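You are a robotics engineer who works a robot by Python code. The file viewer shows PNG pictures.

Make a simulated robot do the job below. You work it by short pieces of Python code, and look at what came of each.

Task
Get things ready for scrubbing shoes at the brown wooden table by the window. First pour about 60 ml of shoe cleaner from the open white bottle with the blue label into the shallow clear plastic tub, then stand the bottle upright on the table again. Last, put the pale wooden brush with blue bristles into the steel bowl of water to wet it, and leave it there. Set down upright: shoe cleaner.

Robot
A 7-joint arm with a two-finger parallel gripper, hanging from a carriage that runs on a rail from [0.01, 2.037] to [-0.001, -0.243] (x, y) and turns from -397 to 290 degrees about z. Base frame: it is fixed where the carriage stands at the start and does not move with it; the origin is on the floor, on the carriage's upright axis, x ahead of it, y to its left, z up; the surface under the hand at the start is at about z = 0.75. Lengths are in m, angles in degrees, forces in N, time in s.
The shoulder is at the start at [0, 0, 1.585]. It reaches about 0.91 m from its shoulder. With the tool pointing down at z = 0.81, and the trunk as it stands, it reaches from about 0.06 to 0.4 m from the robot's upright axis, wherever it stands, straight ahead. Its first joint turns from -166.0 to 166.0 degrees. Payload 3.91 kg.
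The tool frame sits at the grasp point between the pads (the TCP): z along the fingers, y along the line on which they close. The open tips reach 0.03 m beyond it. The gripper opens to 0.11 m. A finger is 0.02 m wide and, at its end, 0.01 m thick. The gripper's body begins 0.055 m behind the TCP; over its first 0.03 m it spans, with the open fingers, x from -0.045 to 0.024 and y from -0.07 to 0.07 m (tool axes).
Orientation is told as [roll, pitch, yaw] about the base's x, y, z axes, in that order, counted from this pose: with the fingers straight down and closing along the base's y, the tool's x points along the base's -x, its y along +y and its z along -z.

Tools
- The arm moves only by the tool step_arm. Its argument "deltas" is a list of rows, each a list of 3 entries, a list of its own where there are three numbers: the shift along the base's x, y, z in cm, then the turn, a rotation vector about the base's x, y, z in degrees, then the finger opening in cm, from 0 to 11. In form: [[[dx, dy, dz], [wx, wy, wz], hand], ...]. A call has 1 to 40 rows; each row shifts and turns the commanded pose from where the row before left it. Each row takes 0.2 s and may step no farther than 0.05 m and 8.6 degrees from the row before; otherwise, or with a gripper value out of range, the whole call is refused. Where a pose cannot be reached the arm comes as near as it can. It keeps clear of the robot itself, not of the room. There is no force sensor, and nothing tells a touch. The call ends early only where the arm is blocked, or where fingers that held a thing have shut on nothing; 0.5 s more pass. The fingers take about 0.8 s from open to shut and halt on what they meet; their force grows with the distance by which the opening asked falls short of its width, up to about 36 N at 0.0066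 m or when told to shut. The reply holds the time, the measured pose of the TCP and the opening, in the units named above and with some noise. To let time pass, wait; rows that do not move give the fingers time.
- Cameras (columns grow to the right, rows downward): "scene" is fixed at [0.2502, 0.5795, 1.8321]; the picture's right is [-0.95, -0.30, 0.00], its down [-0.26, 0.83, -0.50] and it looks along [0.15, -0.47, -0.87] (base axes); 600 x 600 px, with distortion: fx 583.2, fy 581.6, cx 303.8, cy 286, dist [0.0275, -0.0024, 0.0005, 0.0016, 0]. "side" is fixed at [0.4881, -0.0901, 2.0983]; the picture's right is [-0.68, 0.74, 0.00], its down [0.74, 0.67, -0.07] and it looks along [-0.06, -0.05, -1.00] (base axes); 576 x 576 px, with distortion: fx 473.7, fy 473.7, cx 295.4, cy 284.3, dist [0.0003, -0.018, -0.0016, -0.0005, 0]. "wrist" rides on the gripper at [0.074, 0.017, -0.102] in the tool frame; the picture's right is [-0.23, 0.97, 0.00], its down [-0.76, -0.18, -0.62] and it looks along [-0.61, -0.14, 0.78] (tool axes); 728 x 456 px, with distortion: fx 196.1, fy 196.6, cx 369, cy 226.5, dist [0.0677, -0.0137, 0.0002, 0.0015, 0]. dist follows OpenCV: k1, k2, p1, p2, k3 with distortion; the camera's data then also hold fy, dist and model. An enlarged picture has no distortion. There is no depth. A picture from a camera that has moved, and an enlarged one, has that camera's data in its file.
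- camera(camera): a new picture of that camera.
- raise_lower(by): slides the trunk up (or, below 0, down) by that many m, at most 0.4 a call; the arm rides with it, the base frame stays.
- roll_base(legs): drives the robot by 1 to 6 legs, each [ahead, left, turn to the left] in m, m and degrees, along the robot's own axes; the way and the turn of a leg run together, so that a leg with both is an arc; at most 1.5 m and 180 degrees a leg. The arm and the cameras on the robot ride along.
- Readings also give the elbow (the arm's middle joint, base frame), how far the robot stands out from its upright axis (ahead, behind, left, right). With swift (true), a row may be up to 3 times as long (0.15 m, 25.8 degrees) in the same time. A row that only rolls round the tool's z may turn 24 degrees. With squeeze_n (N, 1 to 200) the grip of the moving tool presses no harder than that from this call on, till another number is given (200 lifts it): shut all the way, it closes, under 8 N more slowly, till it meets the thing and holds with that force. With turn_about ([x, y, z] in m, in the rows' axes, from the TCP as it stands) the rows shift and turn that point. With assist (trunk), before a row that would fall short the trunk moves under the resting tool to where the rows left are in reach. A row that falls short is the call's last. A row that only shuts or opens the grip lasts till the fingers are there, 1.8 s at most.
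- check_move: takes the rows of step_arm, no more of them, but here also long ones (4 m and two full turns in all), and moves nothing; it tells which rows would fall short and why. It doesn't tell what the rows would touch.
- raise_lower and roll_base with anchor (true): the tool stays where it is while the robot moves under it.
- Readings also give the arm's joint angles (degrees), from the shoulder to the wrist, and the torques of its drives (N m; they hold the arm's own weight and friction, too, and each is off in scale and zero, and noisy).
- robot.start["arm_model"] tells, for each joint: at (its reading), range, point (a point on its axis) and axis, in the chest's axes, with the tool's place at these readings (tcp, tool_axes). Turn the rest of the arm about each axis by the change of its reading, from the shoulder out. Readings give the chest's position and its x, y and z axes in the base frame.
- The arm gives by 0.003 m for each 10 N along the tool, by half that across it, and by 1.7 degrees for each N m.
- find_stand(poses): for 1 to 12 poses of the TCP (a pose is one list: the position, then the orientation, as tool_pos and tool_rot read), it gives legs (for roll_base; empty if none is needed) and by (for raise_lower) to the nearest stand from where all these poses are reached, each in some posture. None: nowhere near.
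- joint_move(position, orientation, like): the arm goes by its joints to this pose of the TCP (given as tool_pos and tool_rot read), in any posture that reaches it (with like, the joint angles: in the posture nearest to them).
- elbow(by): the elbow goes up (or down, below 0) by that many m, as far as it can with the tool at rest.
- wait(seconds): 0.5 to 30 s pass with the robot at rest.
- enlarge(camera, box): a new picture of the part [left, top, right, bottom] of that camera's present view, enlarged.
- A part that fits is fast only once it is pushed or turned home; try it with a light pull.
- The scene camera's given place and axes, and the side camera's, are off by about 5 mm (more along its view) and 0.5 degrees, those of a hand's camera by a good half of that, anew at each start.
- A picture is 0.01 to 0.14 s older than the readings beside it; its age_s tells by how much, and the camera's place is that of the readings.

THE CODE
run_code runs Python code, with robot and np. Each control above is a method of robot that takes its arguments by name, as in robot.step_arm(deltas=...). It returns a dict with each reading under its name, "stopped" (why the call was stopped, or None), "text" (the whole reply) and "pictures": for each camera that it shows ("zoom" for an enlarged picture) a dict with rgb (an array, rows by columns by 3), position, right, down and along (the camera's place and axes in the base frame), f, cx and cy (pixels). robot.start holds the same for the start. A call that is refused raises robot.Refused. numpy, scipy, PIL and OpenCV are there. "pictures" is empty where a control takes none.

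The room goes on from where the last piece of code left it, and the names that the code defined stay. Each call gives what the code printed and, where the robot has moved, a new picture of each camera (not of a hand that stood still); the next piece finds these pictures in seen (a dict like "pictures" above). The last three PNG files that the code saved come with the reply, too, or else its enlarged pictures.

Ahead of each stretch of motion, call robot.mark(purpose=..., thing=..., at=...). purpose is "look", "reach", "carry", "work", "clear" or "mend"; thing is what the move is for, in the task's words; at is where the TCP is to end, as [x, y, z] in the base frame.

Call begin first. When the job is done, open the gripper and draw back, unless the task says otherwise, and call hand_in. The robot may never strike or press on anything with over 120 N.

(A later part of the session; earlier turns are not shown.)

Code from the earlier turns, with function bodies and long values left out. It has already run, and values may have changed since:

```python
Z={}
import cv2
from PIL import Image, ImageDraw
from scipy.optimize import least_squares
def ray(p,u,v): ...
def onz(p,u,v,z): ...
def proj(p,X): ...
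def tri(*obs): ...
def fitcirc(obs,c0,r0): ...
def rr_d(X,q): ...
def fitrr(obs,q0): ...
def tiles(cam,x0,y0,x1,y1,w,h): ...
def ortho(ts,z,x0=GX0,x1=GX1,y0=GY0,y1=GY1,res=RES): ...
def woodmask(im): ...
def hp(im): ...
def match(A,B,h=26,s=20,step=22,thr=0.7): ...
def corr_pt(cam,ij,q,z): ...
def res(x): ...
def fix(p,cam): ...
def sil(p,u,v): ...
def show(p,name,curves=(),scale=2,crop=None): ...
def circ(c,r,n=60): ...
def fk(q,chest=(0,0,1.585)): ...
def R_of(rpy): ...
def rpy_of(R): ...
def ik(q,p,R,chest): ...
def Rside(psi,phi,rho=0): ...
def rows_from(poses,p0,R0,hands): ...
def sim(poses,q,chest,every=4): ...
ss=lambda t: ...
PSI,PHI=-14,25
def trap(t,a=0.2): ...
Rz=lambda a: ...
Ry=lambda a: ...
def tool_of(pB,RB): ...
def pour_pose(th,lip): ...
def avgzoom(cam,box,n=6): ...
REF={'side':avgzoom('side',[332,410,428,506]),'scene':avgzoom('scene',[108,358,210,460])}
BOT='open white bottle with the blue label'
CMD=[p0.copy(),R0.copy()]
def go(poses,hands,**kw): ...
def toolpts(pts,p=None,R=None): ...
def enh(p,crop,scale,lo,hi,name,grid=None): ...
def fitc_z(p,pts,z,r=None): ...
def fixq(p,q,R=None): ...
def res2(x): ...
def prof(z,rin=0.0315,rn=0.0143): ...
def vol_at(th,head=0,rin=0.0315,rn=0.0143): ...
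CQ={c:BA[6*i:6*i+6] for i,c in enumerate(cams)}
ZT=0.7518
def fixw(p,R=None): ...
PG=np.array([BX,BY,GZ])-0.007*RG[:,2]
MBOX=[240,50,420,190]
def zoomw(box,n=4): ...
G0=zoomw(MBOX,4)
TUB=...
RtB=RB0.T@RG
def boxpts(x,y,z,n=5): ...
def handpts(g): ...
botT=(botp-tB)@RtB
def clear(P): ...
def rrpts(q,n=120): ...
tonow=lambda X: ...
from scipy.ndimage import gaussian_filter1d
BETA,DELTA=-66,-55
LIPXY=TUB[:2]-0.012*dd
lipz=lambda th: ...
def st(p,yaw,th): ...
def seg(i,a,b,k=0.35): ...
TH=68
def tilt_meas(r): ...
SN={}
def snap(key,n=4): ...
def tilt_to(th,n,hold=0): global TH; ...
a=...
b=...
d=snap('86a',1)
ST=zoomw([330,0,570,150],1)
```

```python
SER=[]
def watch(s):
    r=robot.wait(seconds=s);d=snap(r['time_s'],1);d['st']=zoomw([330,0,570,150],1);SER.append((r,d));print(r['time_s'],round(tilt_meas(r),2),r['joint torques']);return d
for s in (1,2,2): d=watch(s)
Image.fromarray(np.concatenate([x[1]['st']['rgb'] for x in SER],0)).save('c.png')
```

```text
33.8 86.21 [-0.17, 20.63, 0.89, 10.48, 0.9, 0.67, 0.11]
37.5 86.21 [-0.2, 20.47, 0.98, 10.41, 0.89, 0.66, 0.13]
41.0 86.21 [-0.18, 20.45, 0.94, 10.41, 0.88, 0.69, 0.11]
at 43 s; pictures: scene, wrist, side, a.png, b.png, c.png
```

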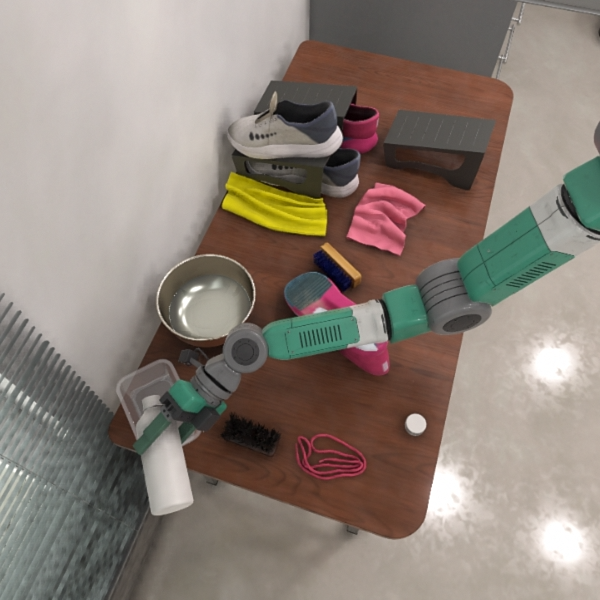

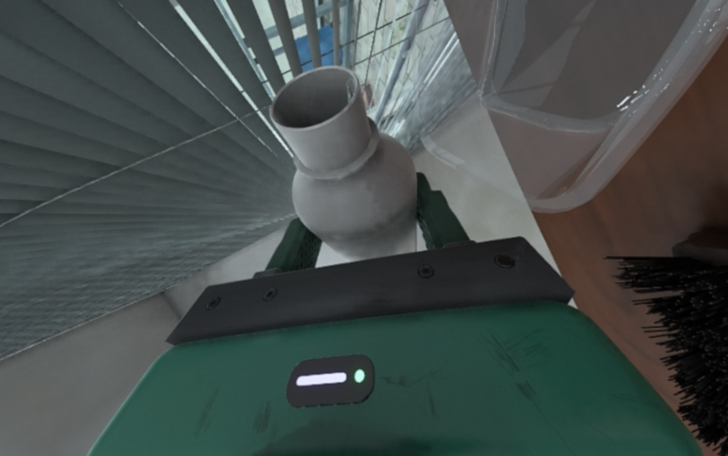

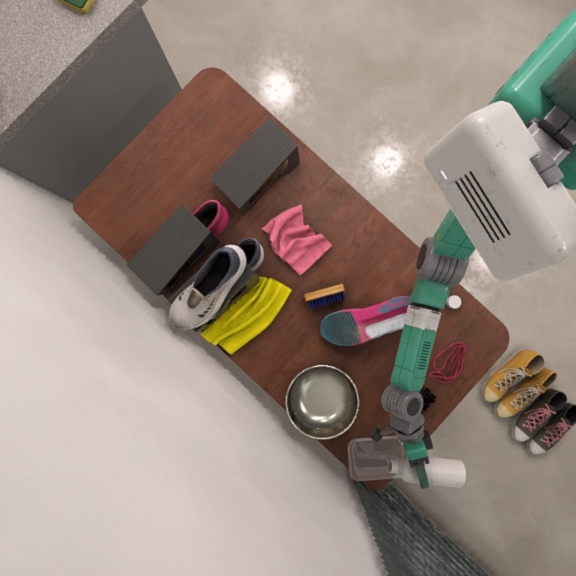

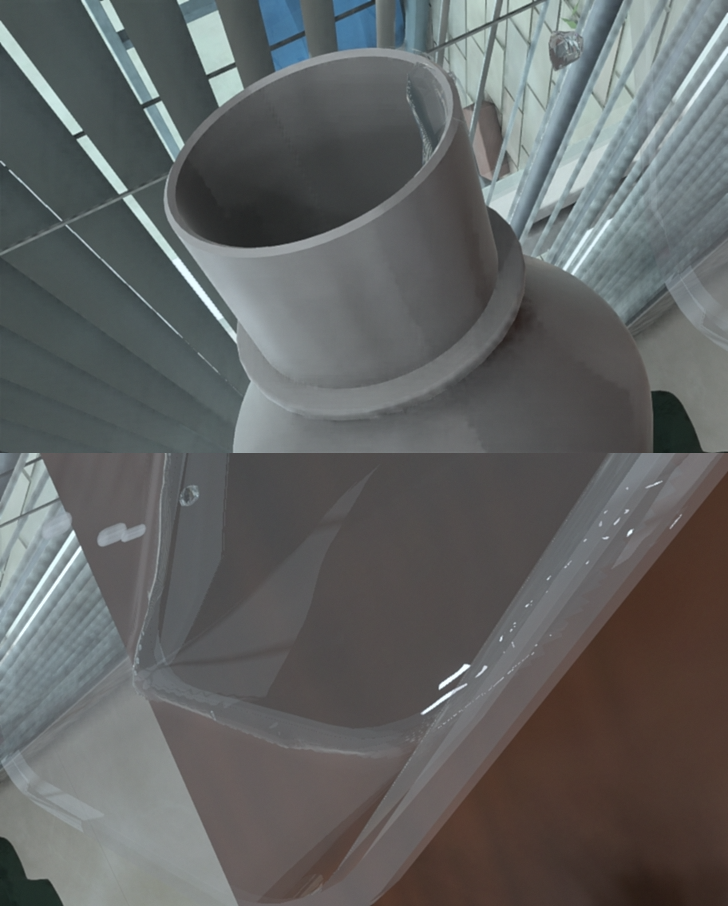

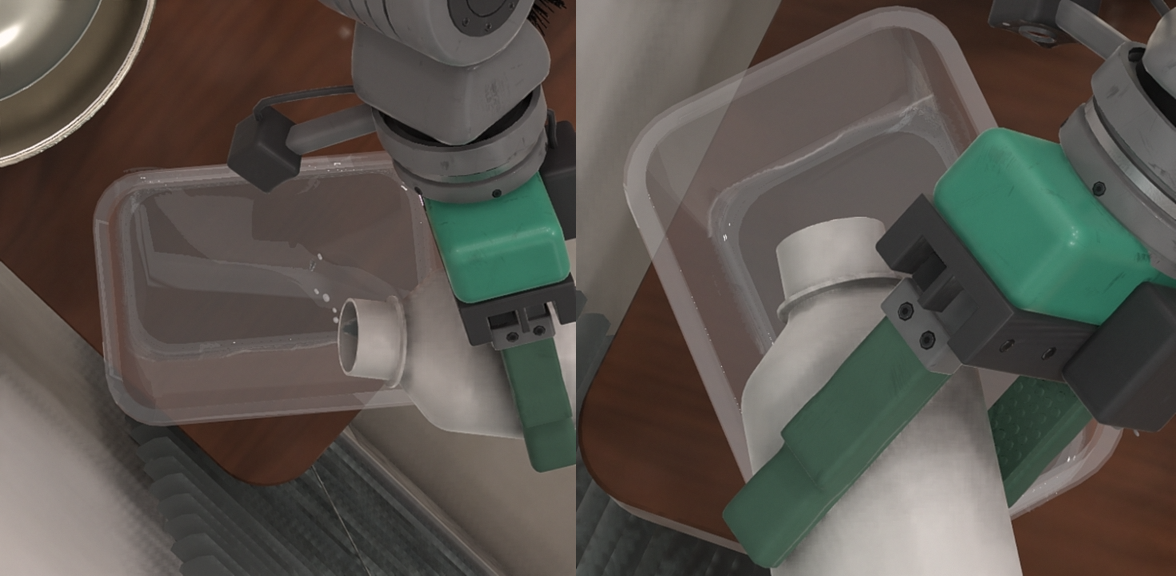

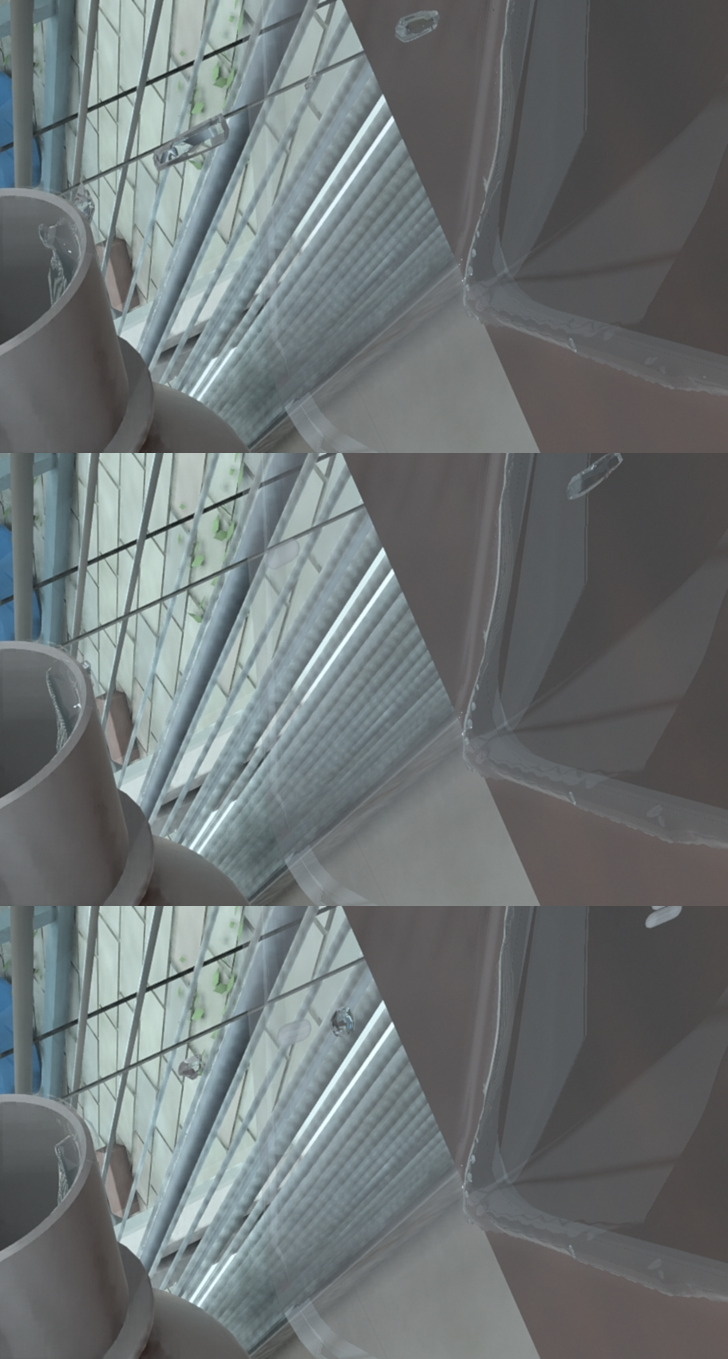

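```python
def neck_h(p,uvs,th,rn=0.0143):
    pt,Rt=pour_pose(th,[*LIPXY,lipz(th)]);RB=Rt@RtB.T
    # work relative to the camera: find the mouth centre from its rim in this picture
    rimpx=[(372,52),(300,65),(230,103),(185,155),(171,200),(195,240),(255,251),(330,234),(405,192),(448,135),(452,100),(425,62)]
    o=np.array(p['position']);D=np.array([ray(p,u,v)[1] for u,v in rimpx])@RB
    s=least_squares(lambda c:np.hypot(*((D*(c[2]/D[:,2])[:,None])[:,:2]-c[:2]).T)-0.0149,[0.06,0.015,-0.035]);c=s.x
    up=RB.T@[0,0,1.];lip=c+[*(-up[:2]/np.linalg.norm(up[:2])*rn),0];out=[]
    for u,v in uvs:
        e=ray(p,u,v)[1]@RB;A=e[:2]@e[:2];B=-2*e[:2]@c[:2];C=c[:2]@c[:2]-rn*rn;t=(-B+np.sqrt(max(B*B-4*A*C,0)))/2/A
        out.append((round(float((e*t-lip)@up*1000),1),round(float((e*t-lip)[2]*1000),1)))
    return out
print('83',neck_h(SN['83b']['mouth'],[(420,168),(420,148),(428,118),(427,80)],83))
print('28.5',neck_h(SN['86a']['mouth'],[(383,198),(368,135),(392,70)],86.2))
print('41',neck_h(SER[2][1]['mouth'],[(424,166),(420,135),(407,95),(412,70)],86.2))
for Cd in (0.5,0.62,0.8,1.0):
  for on in (82.2,82.5,82.8):
    V=vol_at(on,0,0.0318);V0=V;A=(vol_at(85,0.001,0.0318)-vol_at(85,0,0.0318));o=[]
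    for t in np.arange(26,60,0.05):
        th=np.interp(t,[26,26.4,27.3,28.3],[82,83,83,86.2]);h=max(V-vol_at(th,0,0.0318),0)/A;V-=0.588*Cd*h*h*0.05
        if min(abs(t-np.array([27,29.5,35,43,50,58])))<0.02: o.append((round(V0-V,1),round(0.588*Cd*h*h,2)))
    print(Cd,on,o)
Image.fromarray(np.concatenate([x['mouth']['rgb'][20:230,330:500] for x in (SN[83],SN['83b'],SN['86a'],SER[0][1],SER[1][1],SER[2][1])],1)).resize((1530,315),Image.LANCZOS).save('a.png')
enh(SER[2][1]['side'],(85,150,445,430),3,60,130,'b.png')
enh(SER[2][1]['scene'],(110,70,410,370),3,70,140,'c.png')
```

```text
83 [(0.5, -12.3), (0.4, -9.7), (-0.2, -5.6), (-0.0, -1.2)]
28.5 [(5.6, -16.2), (5.2, -8.2), (1.8, -1.3)]
41 [(0.9, -11.9), (0.8, -8.0), (1.1, -3.7), (0.6, -0.9)]
0.5 82.2 [(0.4, 0.6), (19.4, 8.59), (44.4, 2.44), (56.0, 0.87), (60.5, 0.47), (63.4, 0.28)]
0.5 82.5 [(0.2, 0.24), (16.5, 7.75), (39.7, 2.31), (50.8, 0.84), (55.1, 0.46), (58.0, 0.28)]
0.5 82.8 [(0.0, 0.04), (13.9, 6.89), (35.0, 2.16), (45.6, 0.81), (49.8, 0.45), (52.6, 0.27)]
0.62 82.2 [(0.6, 0.73), (22.6, 9.44), (48.1, 2.3), (58.6, 0.77), (62.6, 0.41), (65.0, 0.24)]
0.62 82.5 [(0.2, 0.29), (19.4, 8.6), (43.1, 2.2), (53.3, 0.75), (57.2, 0.4), (59.6, 0.24)]
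0.62 82.8 [(0.0, 0.05), (16.4, 7.71), (38.3, 2.08), (48.1, 0.72), (51.8, 0.39), (54.2, 0.23)]
0.8 82.2 [(0.7, 0.92), (26.7, 10.3), (52.1, 2.1), (61.4, 0.65), (64.7, 0.34), (66.7, 0.19)]
0.8 82.5 [(0.3, 0.37), (23.1, 9.49), (47.0, 2.02), (56.0, 0.64), (59.2, 0.33), (61.2, 0.19)]
0.8 82.8 [(0.0, 0.06), (19.7, 8.6), (41.9, 1.93), (50.6, 0.62), (53.8, 0.33), (55.8, 0.19)]
1.0 82.2 [(0.9, 1.12), (30.6, 10.84), (55.3, 1.89), (63.4, 0.56), (66.2, 0.28), (67.9, 0.16)]
1.0 82.5 [(0.3, 0.46), (26.6, 10.09), (50.0, 1.83), (58.0, 0.55), (60.7, 0.28), (62.4, 0.16)]
1.0 82.8 [(0.1, 0.08), (22.8, 9.26), (44.8, 1.77), (52.6, 0.54), (55.3, 0.28), (56.9, 0.16)]
at 43 s; pictures: a.png, b.png, c.png
```

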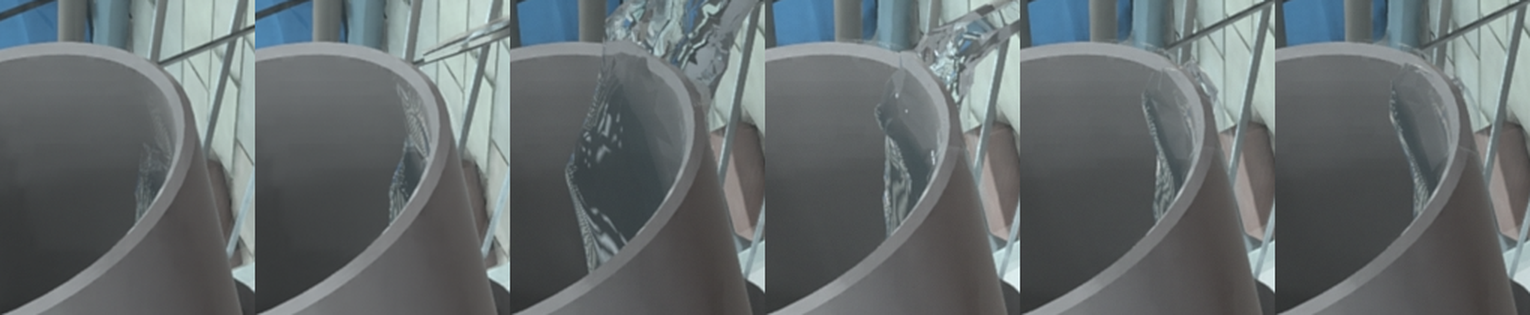

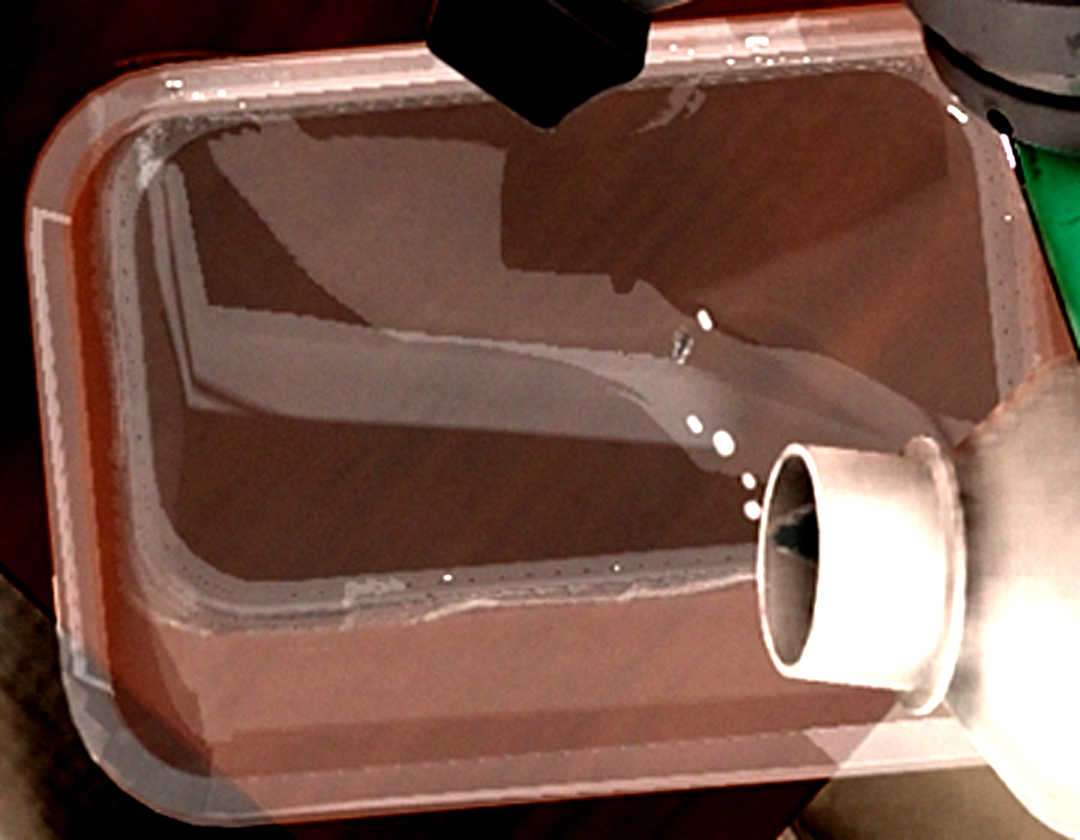

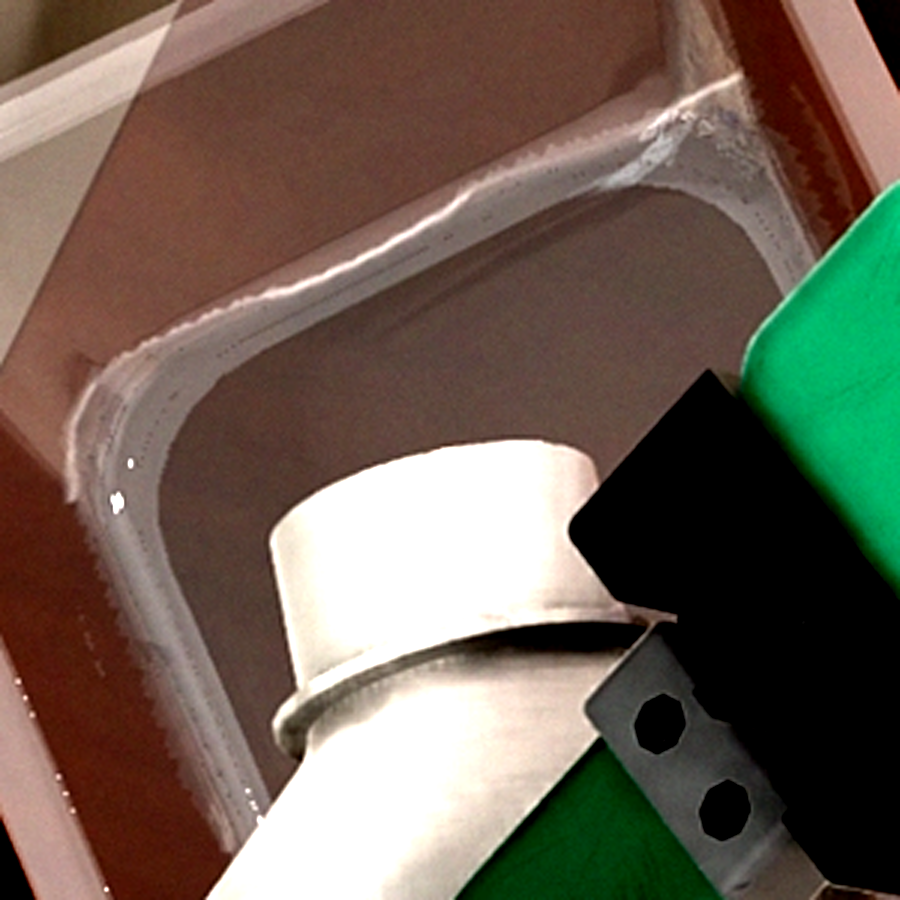

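```python
d=SER[2][1]
cs=lambda P:np.array(P)/3+[85,150];cc=lambda P:np.array(P)/3+[110,70];cw=lambda P:np.array(P)-[0,453]
flo=[(d['side'],cs([(147,350),(160,500),(190,555),(250,580),(500,563),(740,545),(998,400),(975,150),(850,72),(400,110)])),(d['scene'],cc([(230,368),(180,420),(400,280),(590,193),(700,200),(780,290),(160,490),(190,640),(250,800)]))]
liq=[(d['side'],cs([(105,200),(115,400),(128,570),(155,615),(210,632),(400,622),(520,603),(740,583),(1035,350),(1025,230)])),(d['scene'],cc([(120,355),(230,303),(340,265),(470,185),(640,125),(70,440),(100,570),(160,700),(220,840),(790,190),(815,240)]))]
for extra in (0,1):
    f1=fitrr(flo+([(d['tub'],cw([(191,460),(180,555),(170,660),(205,690),(300,715),(370,726)]))] if extra else []),[0.609,0.337,0.754,2.39,0.065,0.036,0.014])
    f2=fitrr(liq+([(d['tub'],cw([(164,460),(160,560),(143,630),(137,690),(210,718),(290,746),(380,755)]))] if extra else []),[0.609,0.337,0.76,2.39,0.07,0.041,0.014])
    ar=lambda q:4*q[4]*q[5]-(4-np.pi)*q[6]**2
    print(f1,f2,'depth',f2[0][2]-f1[0][2],'areas',ar(f1[0]),ar(f2[0]),'ml',(f2[0][2]-f1[0][2])*(ar(f1[0])+2*ar(f2[0]))/3*1e6)
```

```text
(array([0.6098, 0.3375, 0.7535, 2.3895, 0.0658, 0.0352, 0.018 ]), np.float64(0.0011936095606307207)) (array([0.6097, 0.3379, 0.7556, 2.3809, 0.0712, 0.0406, 0.0107]), np.float64(0.0015205985562732165)) depth 0.002031113859254474 areas 0.008984660696102063 0.011473659319886588 ml 21.619161927507896
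(array([0.6092, 0.3377, 0.7528, 2.4018, 0.0664, 0.0349, 0.0171]), np.float64(0.0021178603278633745)) (array([0.6086, 0.3373, 0.7546, 2.4078, 0.0718, 0.0408, 0.0086]), np.float64(0.0029801721855995528)) depth 0.0018691505797577834 areas 0.009018297231908499 0.011657291017257912 ml 20.145006675358477
at 43 s; pictures: none, as the robot has not moved
```

```python
RT=Rz(np.degrees(TUB[3]))
def tubortho(p,z=ZT,u=(-0.1,0.1),v=(-0.07,0.07),res=0.0002):
    UU,VV=np.meshgrid(np.arange(*u,res),np.arange(*v,res))
    P=np.c_[UU.ravel(),VV.ravel(),np.zeros(UU.size)]@RT.T+[*TUB[:2],z]
    uv=proj(p,P).reshape(UU.shape+(2,)).astype(np.float32)
    return cv2.remap(p.get('avg',p['rgb']).astype(np.float32),uv[...,0],uv[...,1],cv2.INTER_CUBIC)
def st8(a,lo,hi): return (np.clip((a-lo)/(hi-lo),0,1)*255).astype(np.uint8)
E={'side':fixq(REF['side'],CQ['side']),'scene':fixq(REF['scene'],CQ['scene']),'tub':SN['86a']['tub']}
for k,nm,(lo,hi) in (('side','a',(50,135)),('scene','b',(55,145)),('tub','c',(50,125))):
    Image.fromarray(np.concatenate([st8(tubortho(p,u=(-0.09,0.1),v=(-0.065,0.055),res=0.00018),lo,hi) for p in (E[k],d[k])],0)).save(nm+'.png')
    print(k,RT.T@(d[k]['position']-[*TUB[:2],ZT]),RT.T@(E[k]['position']-[*TUB[:2],ZT]))
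```

```text
side [-0.2009  0.3959  1.3402] [-0.2009  0.3959  1.3402]
scene [0.4256 0.0653 1.0762] [0.4256 0.0653 1.0762]
tub [-0.006   0.0743  0.1295] [-0.006   0.0743  0.1295]
at 43 s; pictures: a.png, b.png, c.png
```

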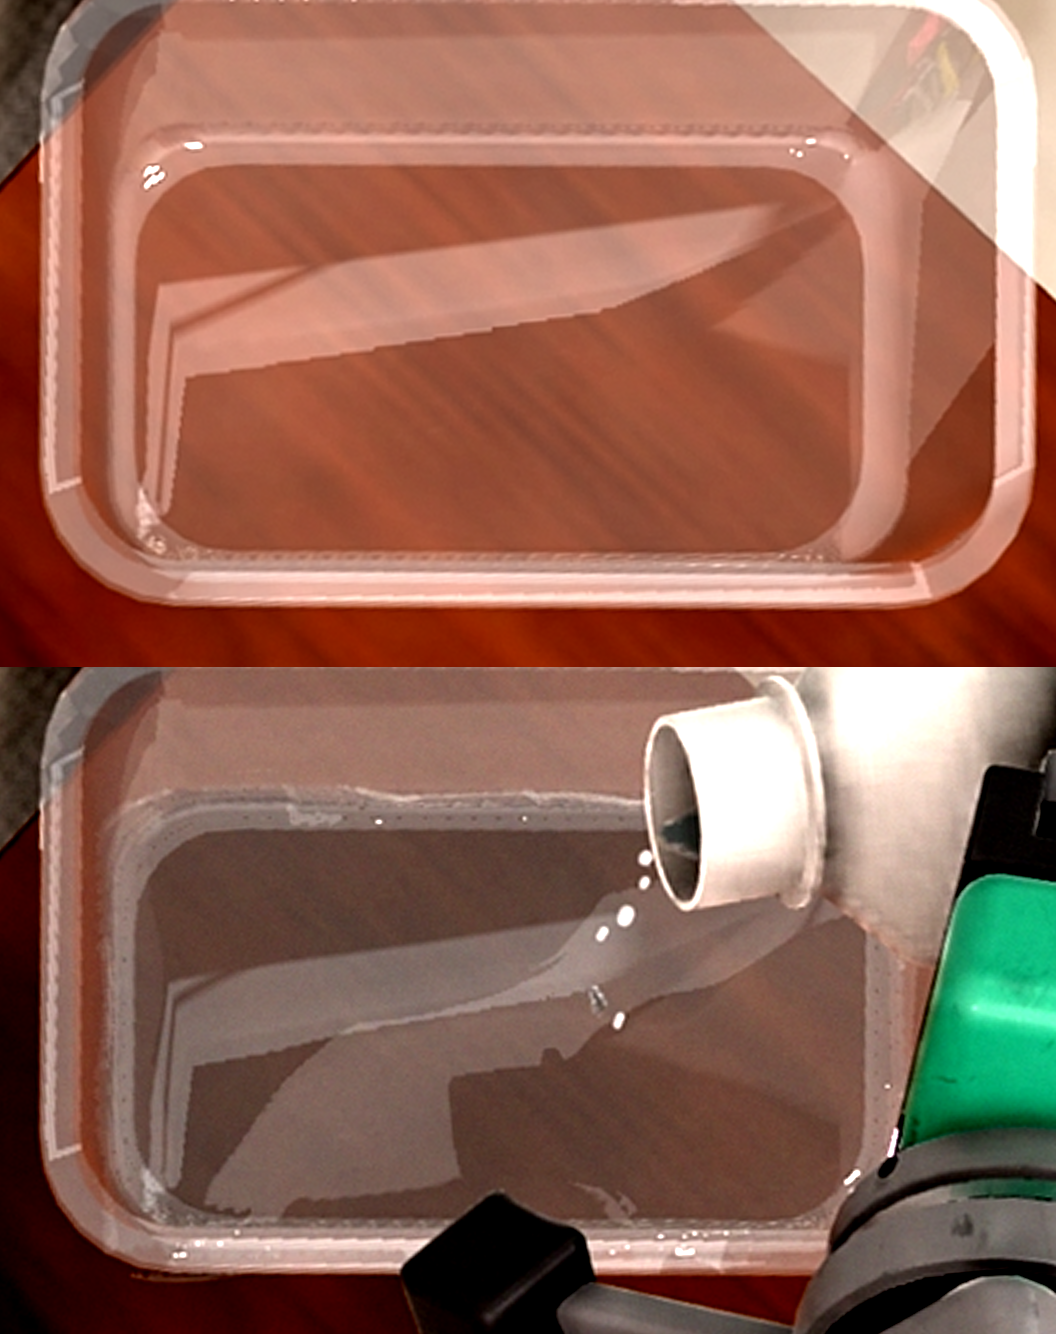

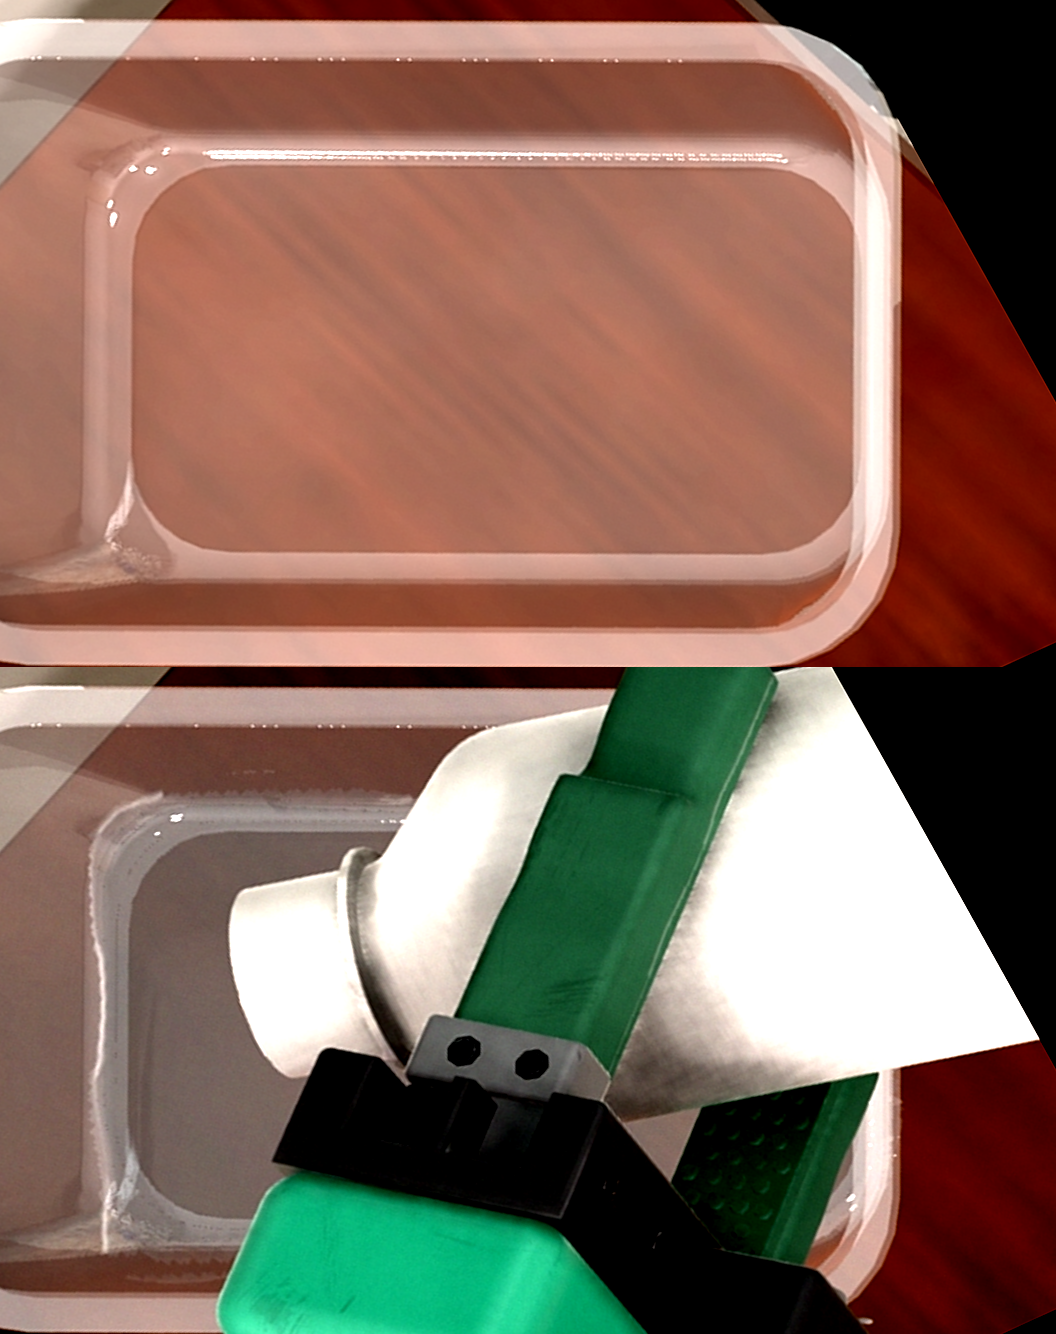

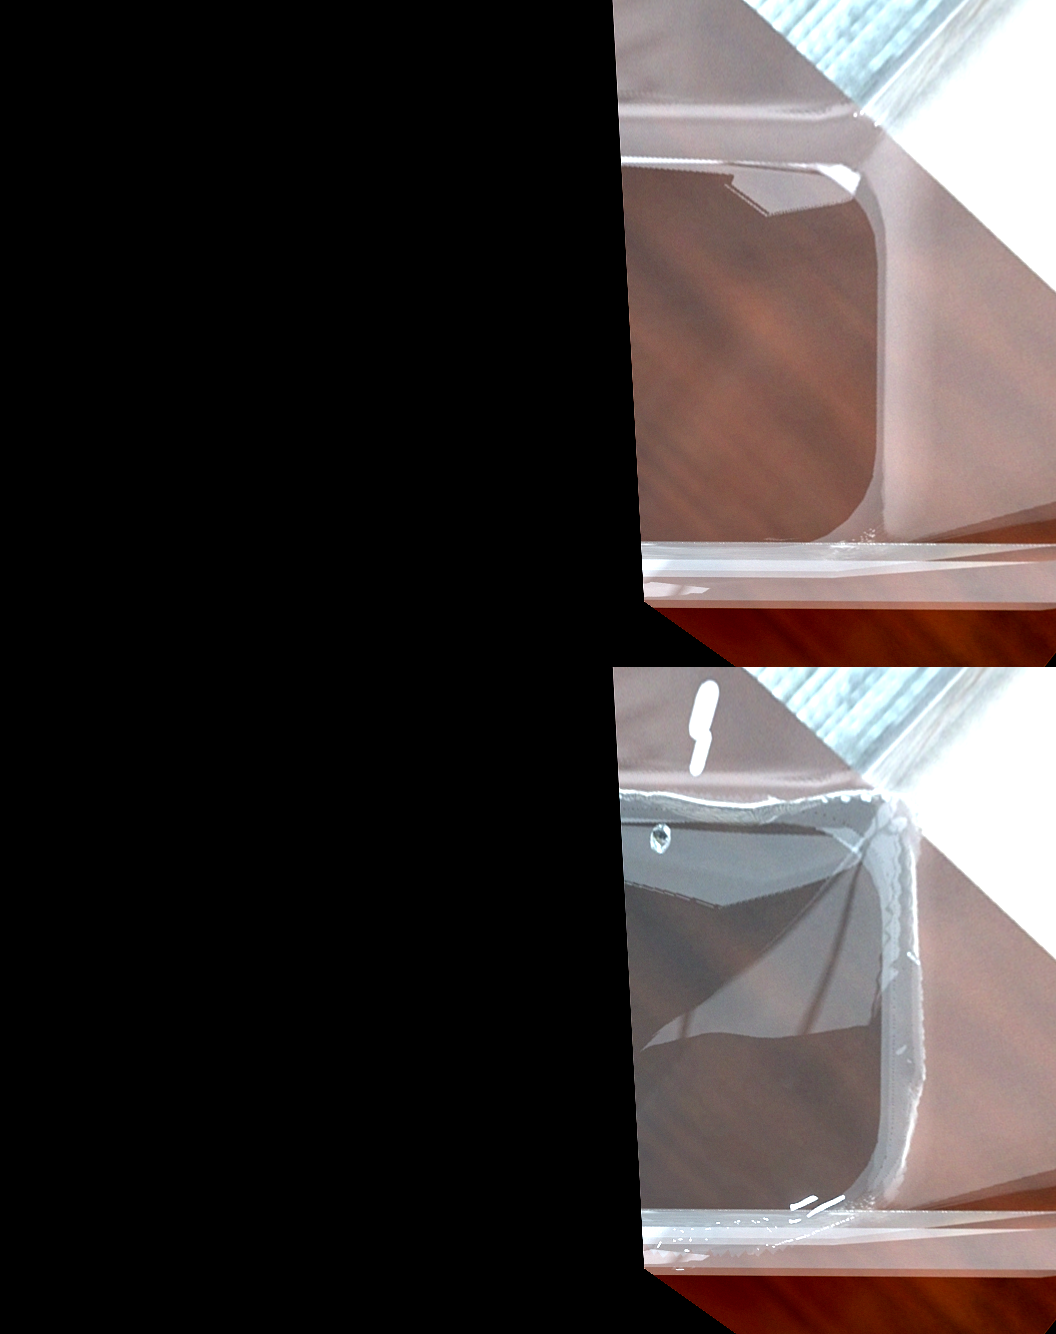

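```python
def shift(a,b,box):
    x0,y0,x1,y1=box
    f=lambda im:(lambda g:cv2.GaussianBlur(g,(0,0),1.0))(np.log(im.mean(2).clip(1)).astype(np.float32))
    return f(a)[y0:y1,x0:x1],f(b)[y0:y1,x0:x1]
def edgepos(im,box,axis):
    x0,y0,x1,y1=box;g=im[y0:y1,x0:x1].mean(2).mean(1-axis);gr=np.abs(np.gradient(gaussian_filter1d(g,1.0)));i=int(np.argmax(gr[2:-2]))+2
    return (y0 if axis==0 else x0)+i+0.5*(gr[i-1]-gr[i+1])/(gr[i-1]-2*gr[i]+gr[i+1])
def kref(p,u,v):
    c=RT.T@(p['position']-[*TUB[:2],ZT]);h=np.array([u,v])-c[:2];t=np.linalg.norm(h)/c[2];t2=np.tan(np.arcsin(np.sin(np.arctan(t))/1.333));return h/np.linalg.norm(h)*(t-t2)
oo=lambda p:tubortho(p,u=(-0.09,0.1),v=(-0.065,0.055),res=0.00018)
for k,box,ax in (('side',(400,157,620,176),0),('scene',(121,270,145,440),1),('tub',(866,400,884,450),1),('side',(856,280,875,330),1)):
    e0=edgepos(oo(E[k]),box,ax);kk=kref(E[k],-0.09+(box[0]+box[2])/2*0.00018,-0.065+(box[1]+box[3])/2*0.00018)[1-ax]
    print(k,round(kk,3),[round((edgepos(oo(x[1][k]),box,ax)-e0)*0.18/kk,2) for x in SER])
# wood grain seen through the liquid, wrist camera
def gr(im):
    g=(im[...,0]-0.5*(im[...,1]+im[...,2])).astype(np.float32);return cv2.GaussianBlur(g,(0,0),3)-cv2.GaussianBlur(g,(0,0),16)
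A=gr(oo(E['tub']))
for x in SER:
    B=gr(oo(x[1]['tub']));m=cv2.matchTemplate(B[370:530,650:850],A[390:510,670:830],cv2.TM_CCOEFF_NORMED);print(cv2.minMaxLoc(m)[1::2],kref(E['tub'],0.045,0.016))
Image.fromarray(np.concatenate([cv2.resize(st8(oo(p)[95:215,620:700],50,125),None,fx=4,fy=4) for p in [E['tub']]+[x[1]['tub'] for x in SER]],1)).save('a.png')
```

```text
side -0.087 [np.float64(4.05), np.float64(4.87), np.float64(5.31)]
scene -0.129 [np.float64(3.81), np.float64(4.66), np.float64(4.88)]
tub 0.186 [np.float64(3.16), np.float64(3.76), np.float64(4.06)]
side 0.054 [np.float64(4.52), np.float64(5.18), np.float64(5.78)]
(0.7820769548416138, (24, 20)) [ 0.119  -0.1361]
(0.781832754611969, (24, 19)) [ 0.119  -0.1361]
(0.7777456641197205, (23, 18)) [ 0.119  -0.1361]
at 43 s; pictures: a.png
```

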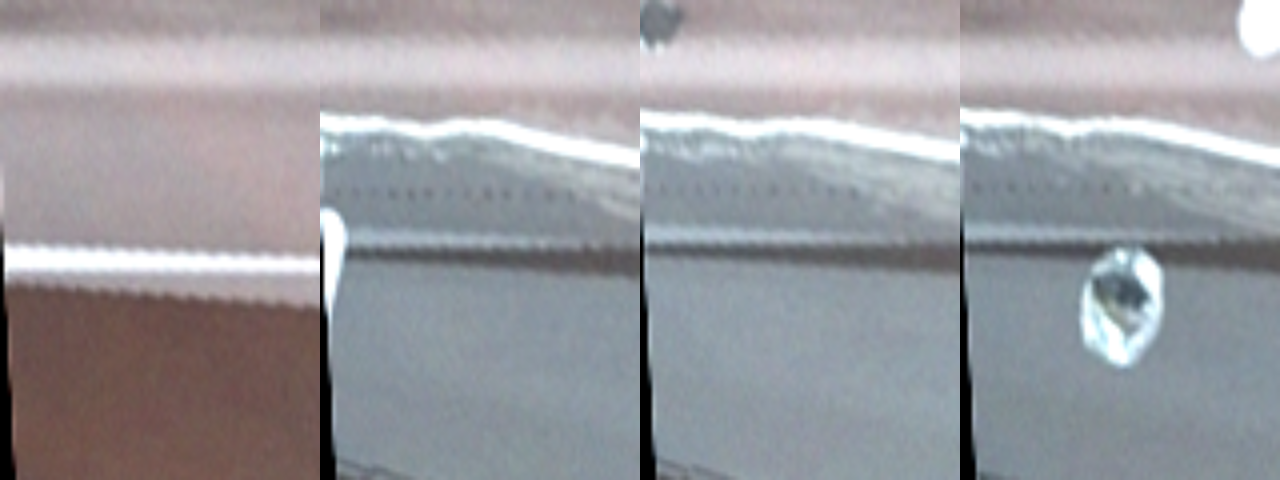

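```python
def depth(d,keys=('side','scene')):
    o=[]
    for k,box,ax in (('side',(400,157,620,176),0),('scene',(121,270,145,440),1),('side',(856,280,875,330),1)):
        e0=edgepos(oo(E[k]),box,ax);kk=kref(E[k],-0.09+(box[0]+box[2])/2*0.00018,-0.065+(box[1]+box[3])/2*0.00018)[1-ax]
        o.append(round(float((edgepos(oo(d[k]),box,ax)-e0)*0.18/kk),2))
    return o
r=tilt_to(86.65,2)
d=watch(1.7)
print(depth(d))
```

```text
time_s: 46.2
tool_pos: [0.5551, 0.4033, 0.8684]
tool_rot: [-66.9, -6.4, 148.0]
finger_gap: 0.064
joint angles: [-24.4, 24.1, -4.6, 62.6, 56.9, -36.9, -145.5]
joint torques: [-0.15, 20.21, 0.83, 10.45, 0.84, 0.59, 0.14]
elbow: [0.16, 0.0771, 1.0054]
joints allow a turn about the tool's z of: [360.0, -30.0]
trunk travel left (down, up): [-0.237, 0.343]
robot x, y, heading: [-0.0023, -0.0048, 0.1]
stands out: [0.589, 0.094, 0.444, 0.111]
chest position: [0.0003, -0.0003, 1.3155]
chest axes: [[1.0, 0.0, -0.0001], [0.0, 1.0, -0.0001], [0.0001, 0.0001, 1.0]]
stopped None | err mm [-0.4 -0.4  0.4] deg [-0.05 -0.45  0.1 ]
tilt 86.34489622140879
48.0 86.34 [-0.28, 20.57, 0.96, 10.32, 0.86, 0.65, 0.11]
[4.85, 4.67, 4.98]
at 50 s; pictures: scene, wrist, side, a.png, b.png
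```

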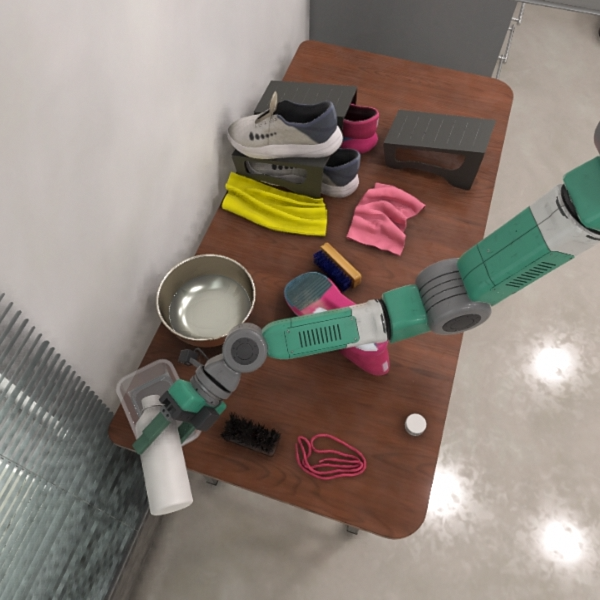

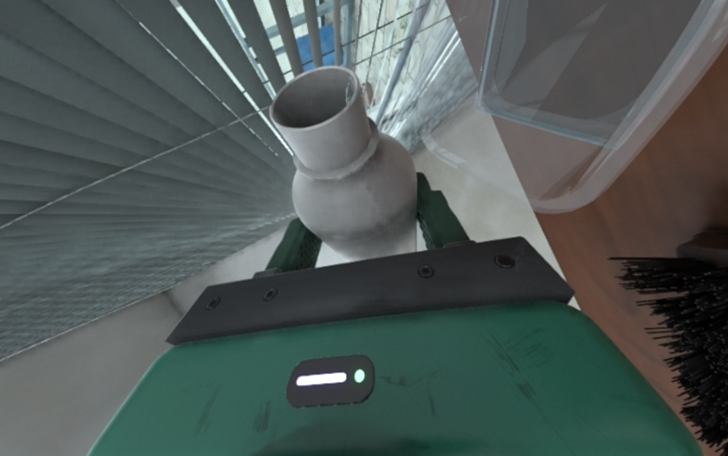

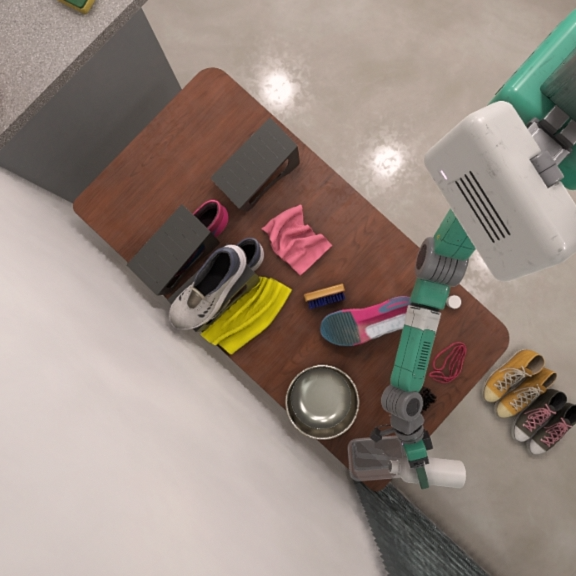

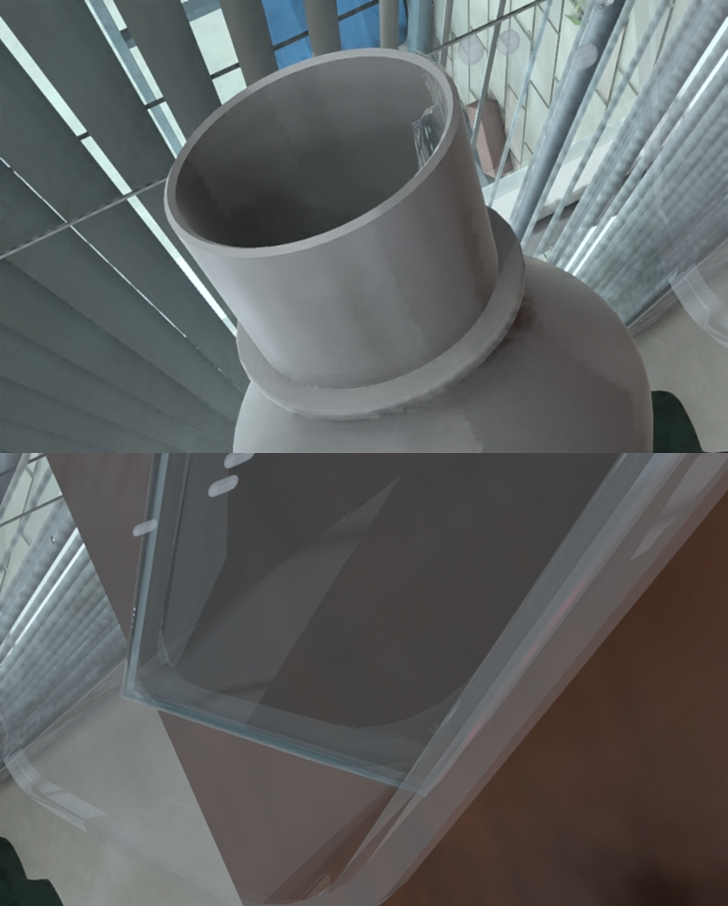

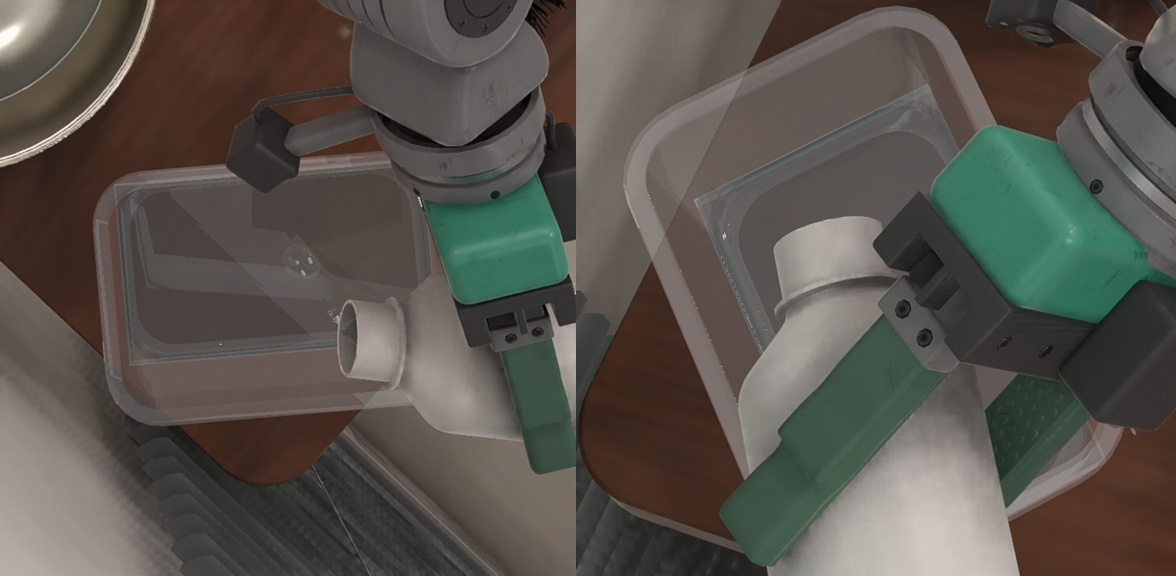

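```python
DF=d
ps=[];N=38;pa=CMD[0].copy();TH0=TH
for i in range(1,N+1):
    z=pa[2]+(PG[2]+0.118-pa[2])*seg(i,3,17)-0.1185*seg(i,28,38,0.48)
    xy=pa[:2]+(PG[:2]-pa[:2])*seg(i,12,32,0.33)
    ps.append(st([*xy,z],PSI+(DELTA-BETA-PSI)*(1-seg(i,12,29)),TH0*(1-seg(i,0,20,0.3))))
cl=[clear(toolpts(np.r_[handpts(0.064),botT],p,R)) for p,R in ps]
mins={k:round(float(min(c[k] for c in cl)),4) for k in cl[0]};print(mins)
rows=rows_from(ps,CMD[0],CMD[1],0);print(max(np.linalg.norm(x[0]) for x in rows),max(np.linalg.norm(x[1]) for x in rows))
assert mins['tub']>0.011 and mins['bowl']>0.02
robot.mark(purpose='carry',thing=BOT,at=[float(v) for v in ps[-1][0]])
r=go(ps,0)
G2=zoomw(MBOX,2)
Image.fromarray(np.dstack([G0['rgb'][...,1],G2['rgb'][...,1],G2['rgb'][...,1]])).save('a.png')
a=robot.enlarge(camera='scene',box=[175,165,275,265])['pictures']['zoom']
Image.fromarray(np.concatenate([Z['sb']['rgb'],a['rgb']],1)).save('b.png')
FIN={'side':fixq(avgzoom('side',[332,410,428,506]),CQ['side']),'scene':fixq(avgzoom('scene',[108,358,210,460]),CQ['scene'])}
print(depth(FIN))
Image.fromarray(np.concatenate([st8(oo(FIN['side']),50,135),st8(oo(FIN['scene']),55,145)],0)).save('c.png')
```

```text
{'tub': 0.0184, 'bowl': 0.0294, 'bbrush': 0.0362, 'table': -0.0005, 'wall': 0.0573}
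3.6120130261699868 6.215485195639298
time_s: 57.7
tool_pos: [0.6308, -0.0735, 0.8636]
tool_rot: [0.2, 64.8, 166.2]
finger_gap: 0.064
joint angles: [0.5, 11.1, 3.8, 81.4, -18.8, -29.2, -160.0]
joint torques: [-0.58, 14.98, -0.09, 9.69, -0.25, 0.96, 0.06]
elbow: [0.1045, -0.0014, 0.9738]
joints allow a turn about the tool's z of: [360.0, -20.0]
trunk travel left (down, up): [-0.237, 0.343]
robot x, y, heading: [-0.0023, -0.0048, 0.1]
stands out: [0.67, 0.094, 0.094, 0.122]
chest position: [0.0004, -0.0003, 1.3158]
chest axes: [[1.0, 0.0, 0.0], [0.0, 1.0, -0.0001], [0.0, 0.0001, 1.0]]
stopped None | err mm [1.  1.1 1.1] deg [-0.03  0.21  0.02]
[5.01, 4.68, 5.01]
at 58 s; pictures: scene, wrist, side, a.png, b.png, c.png
```

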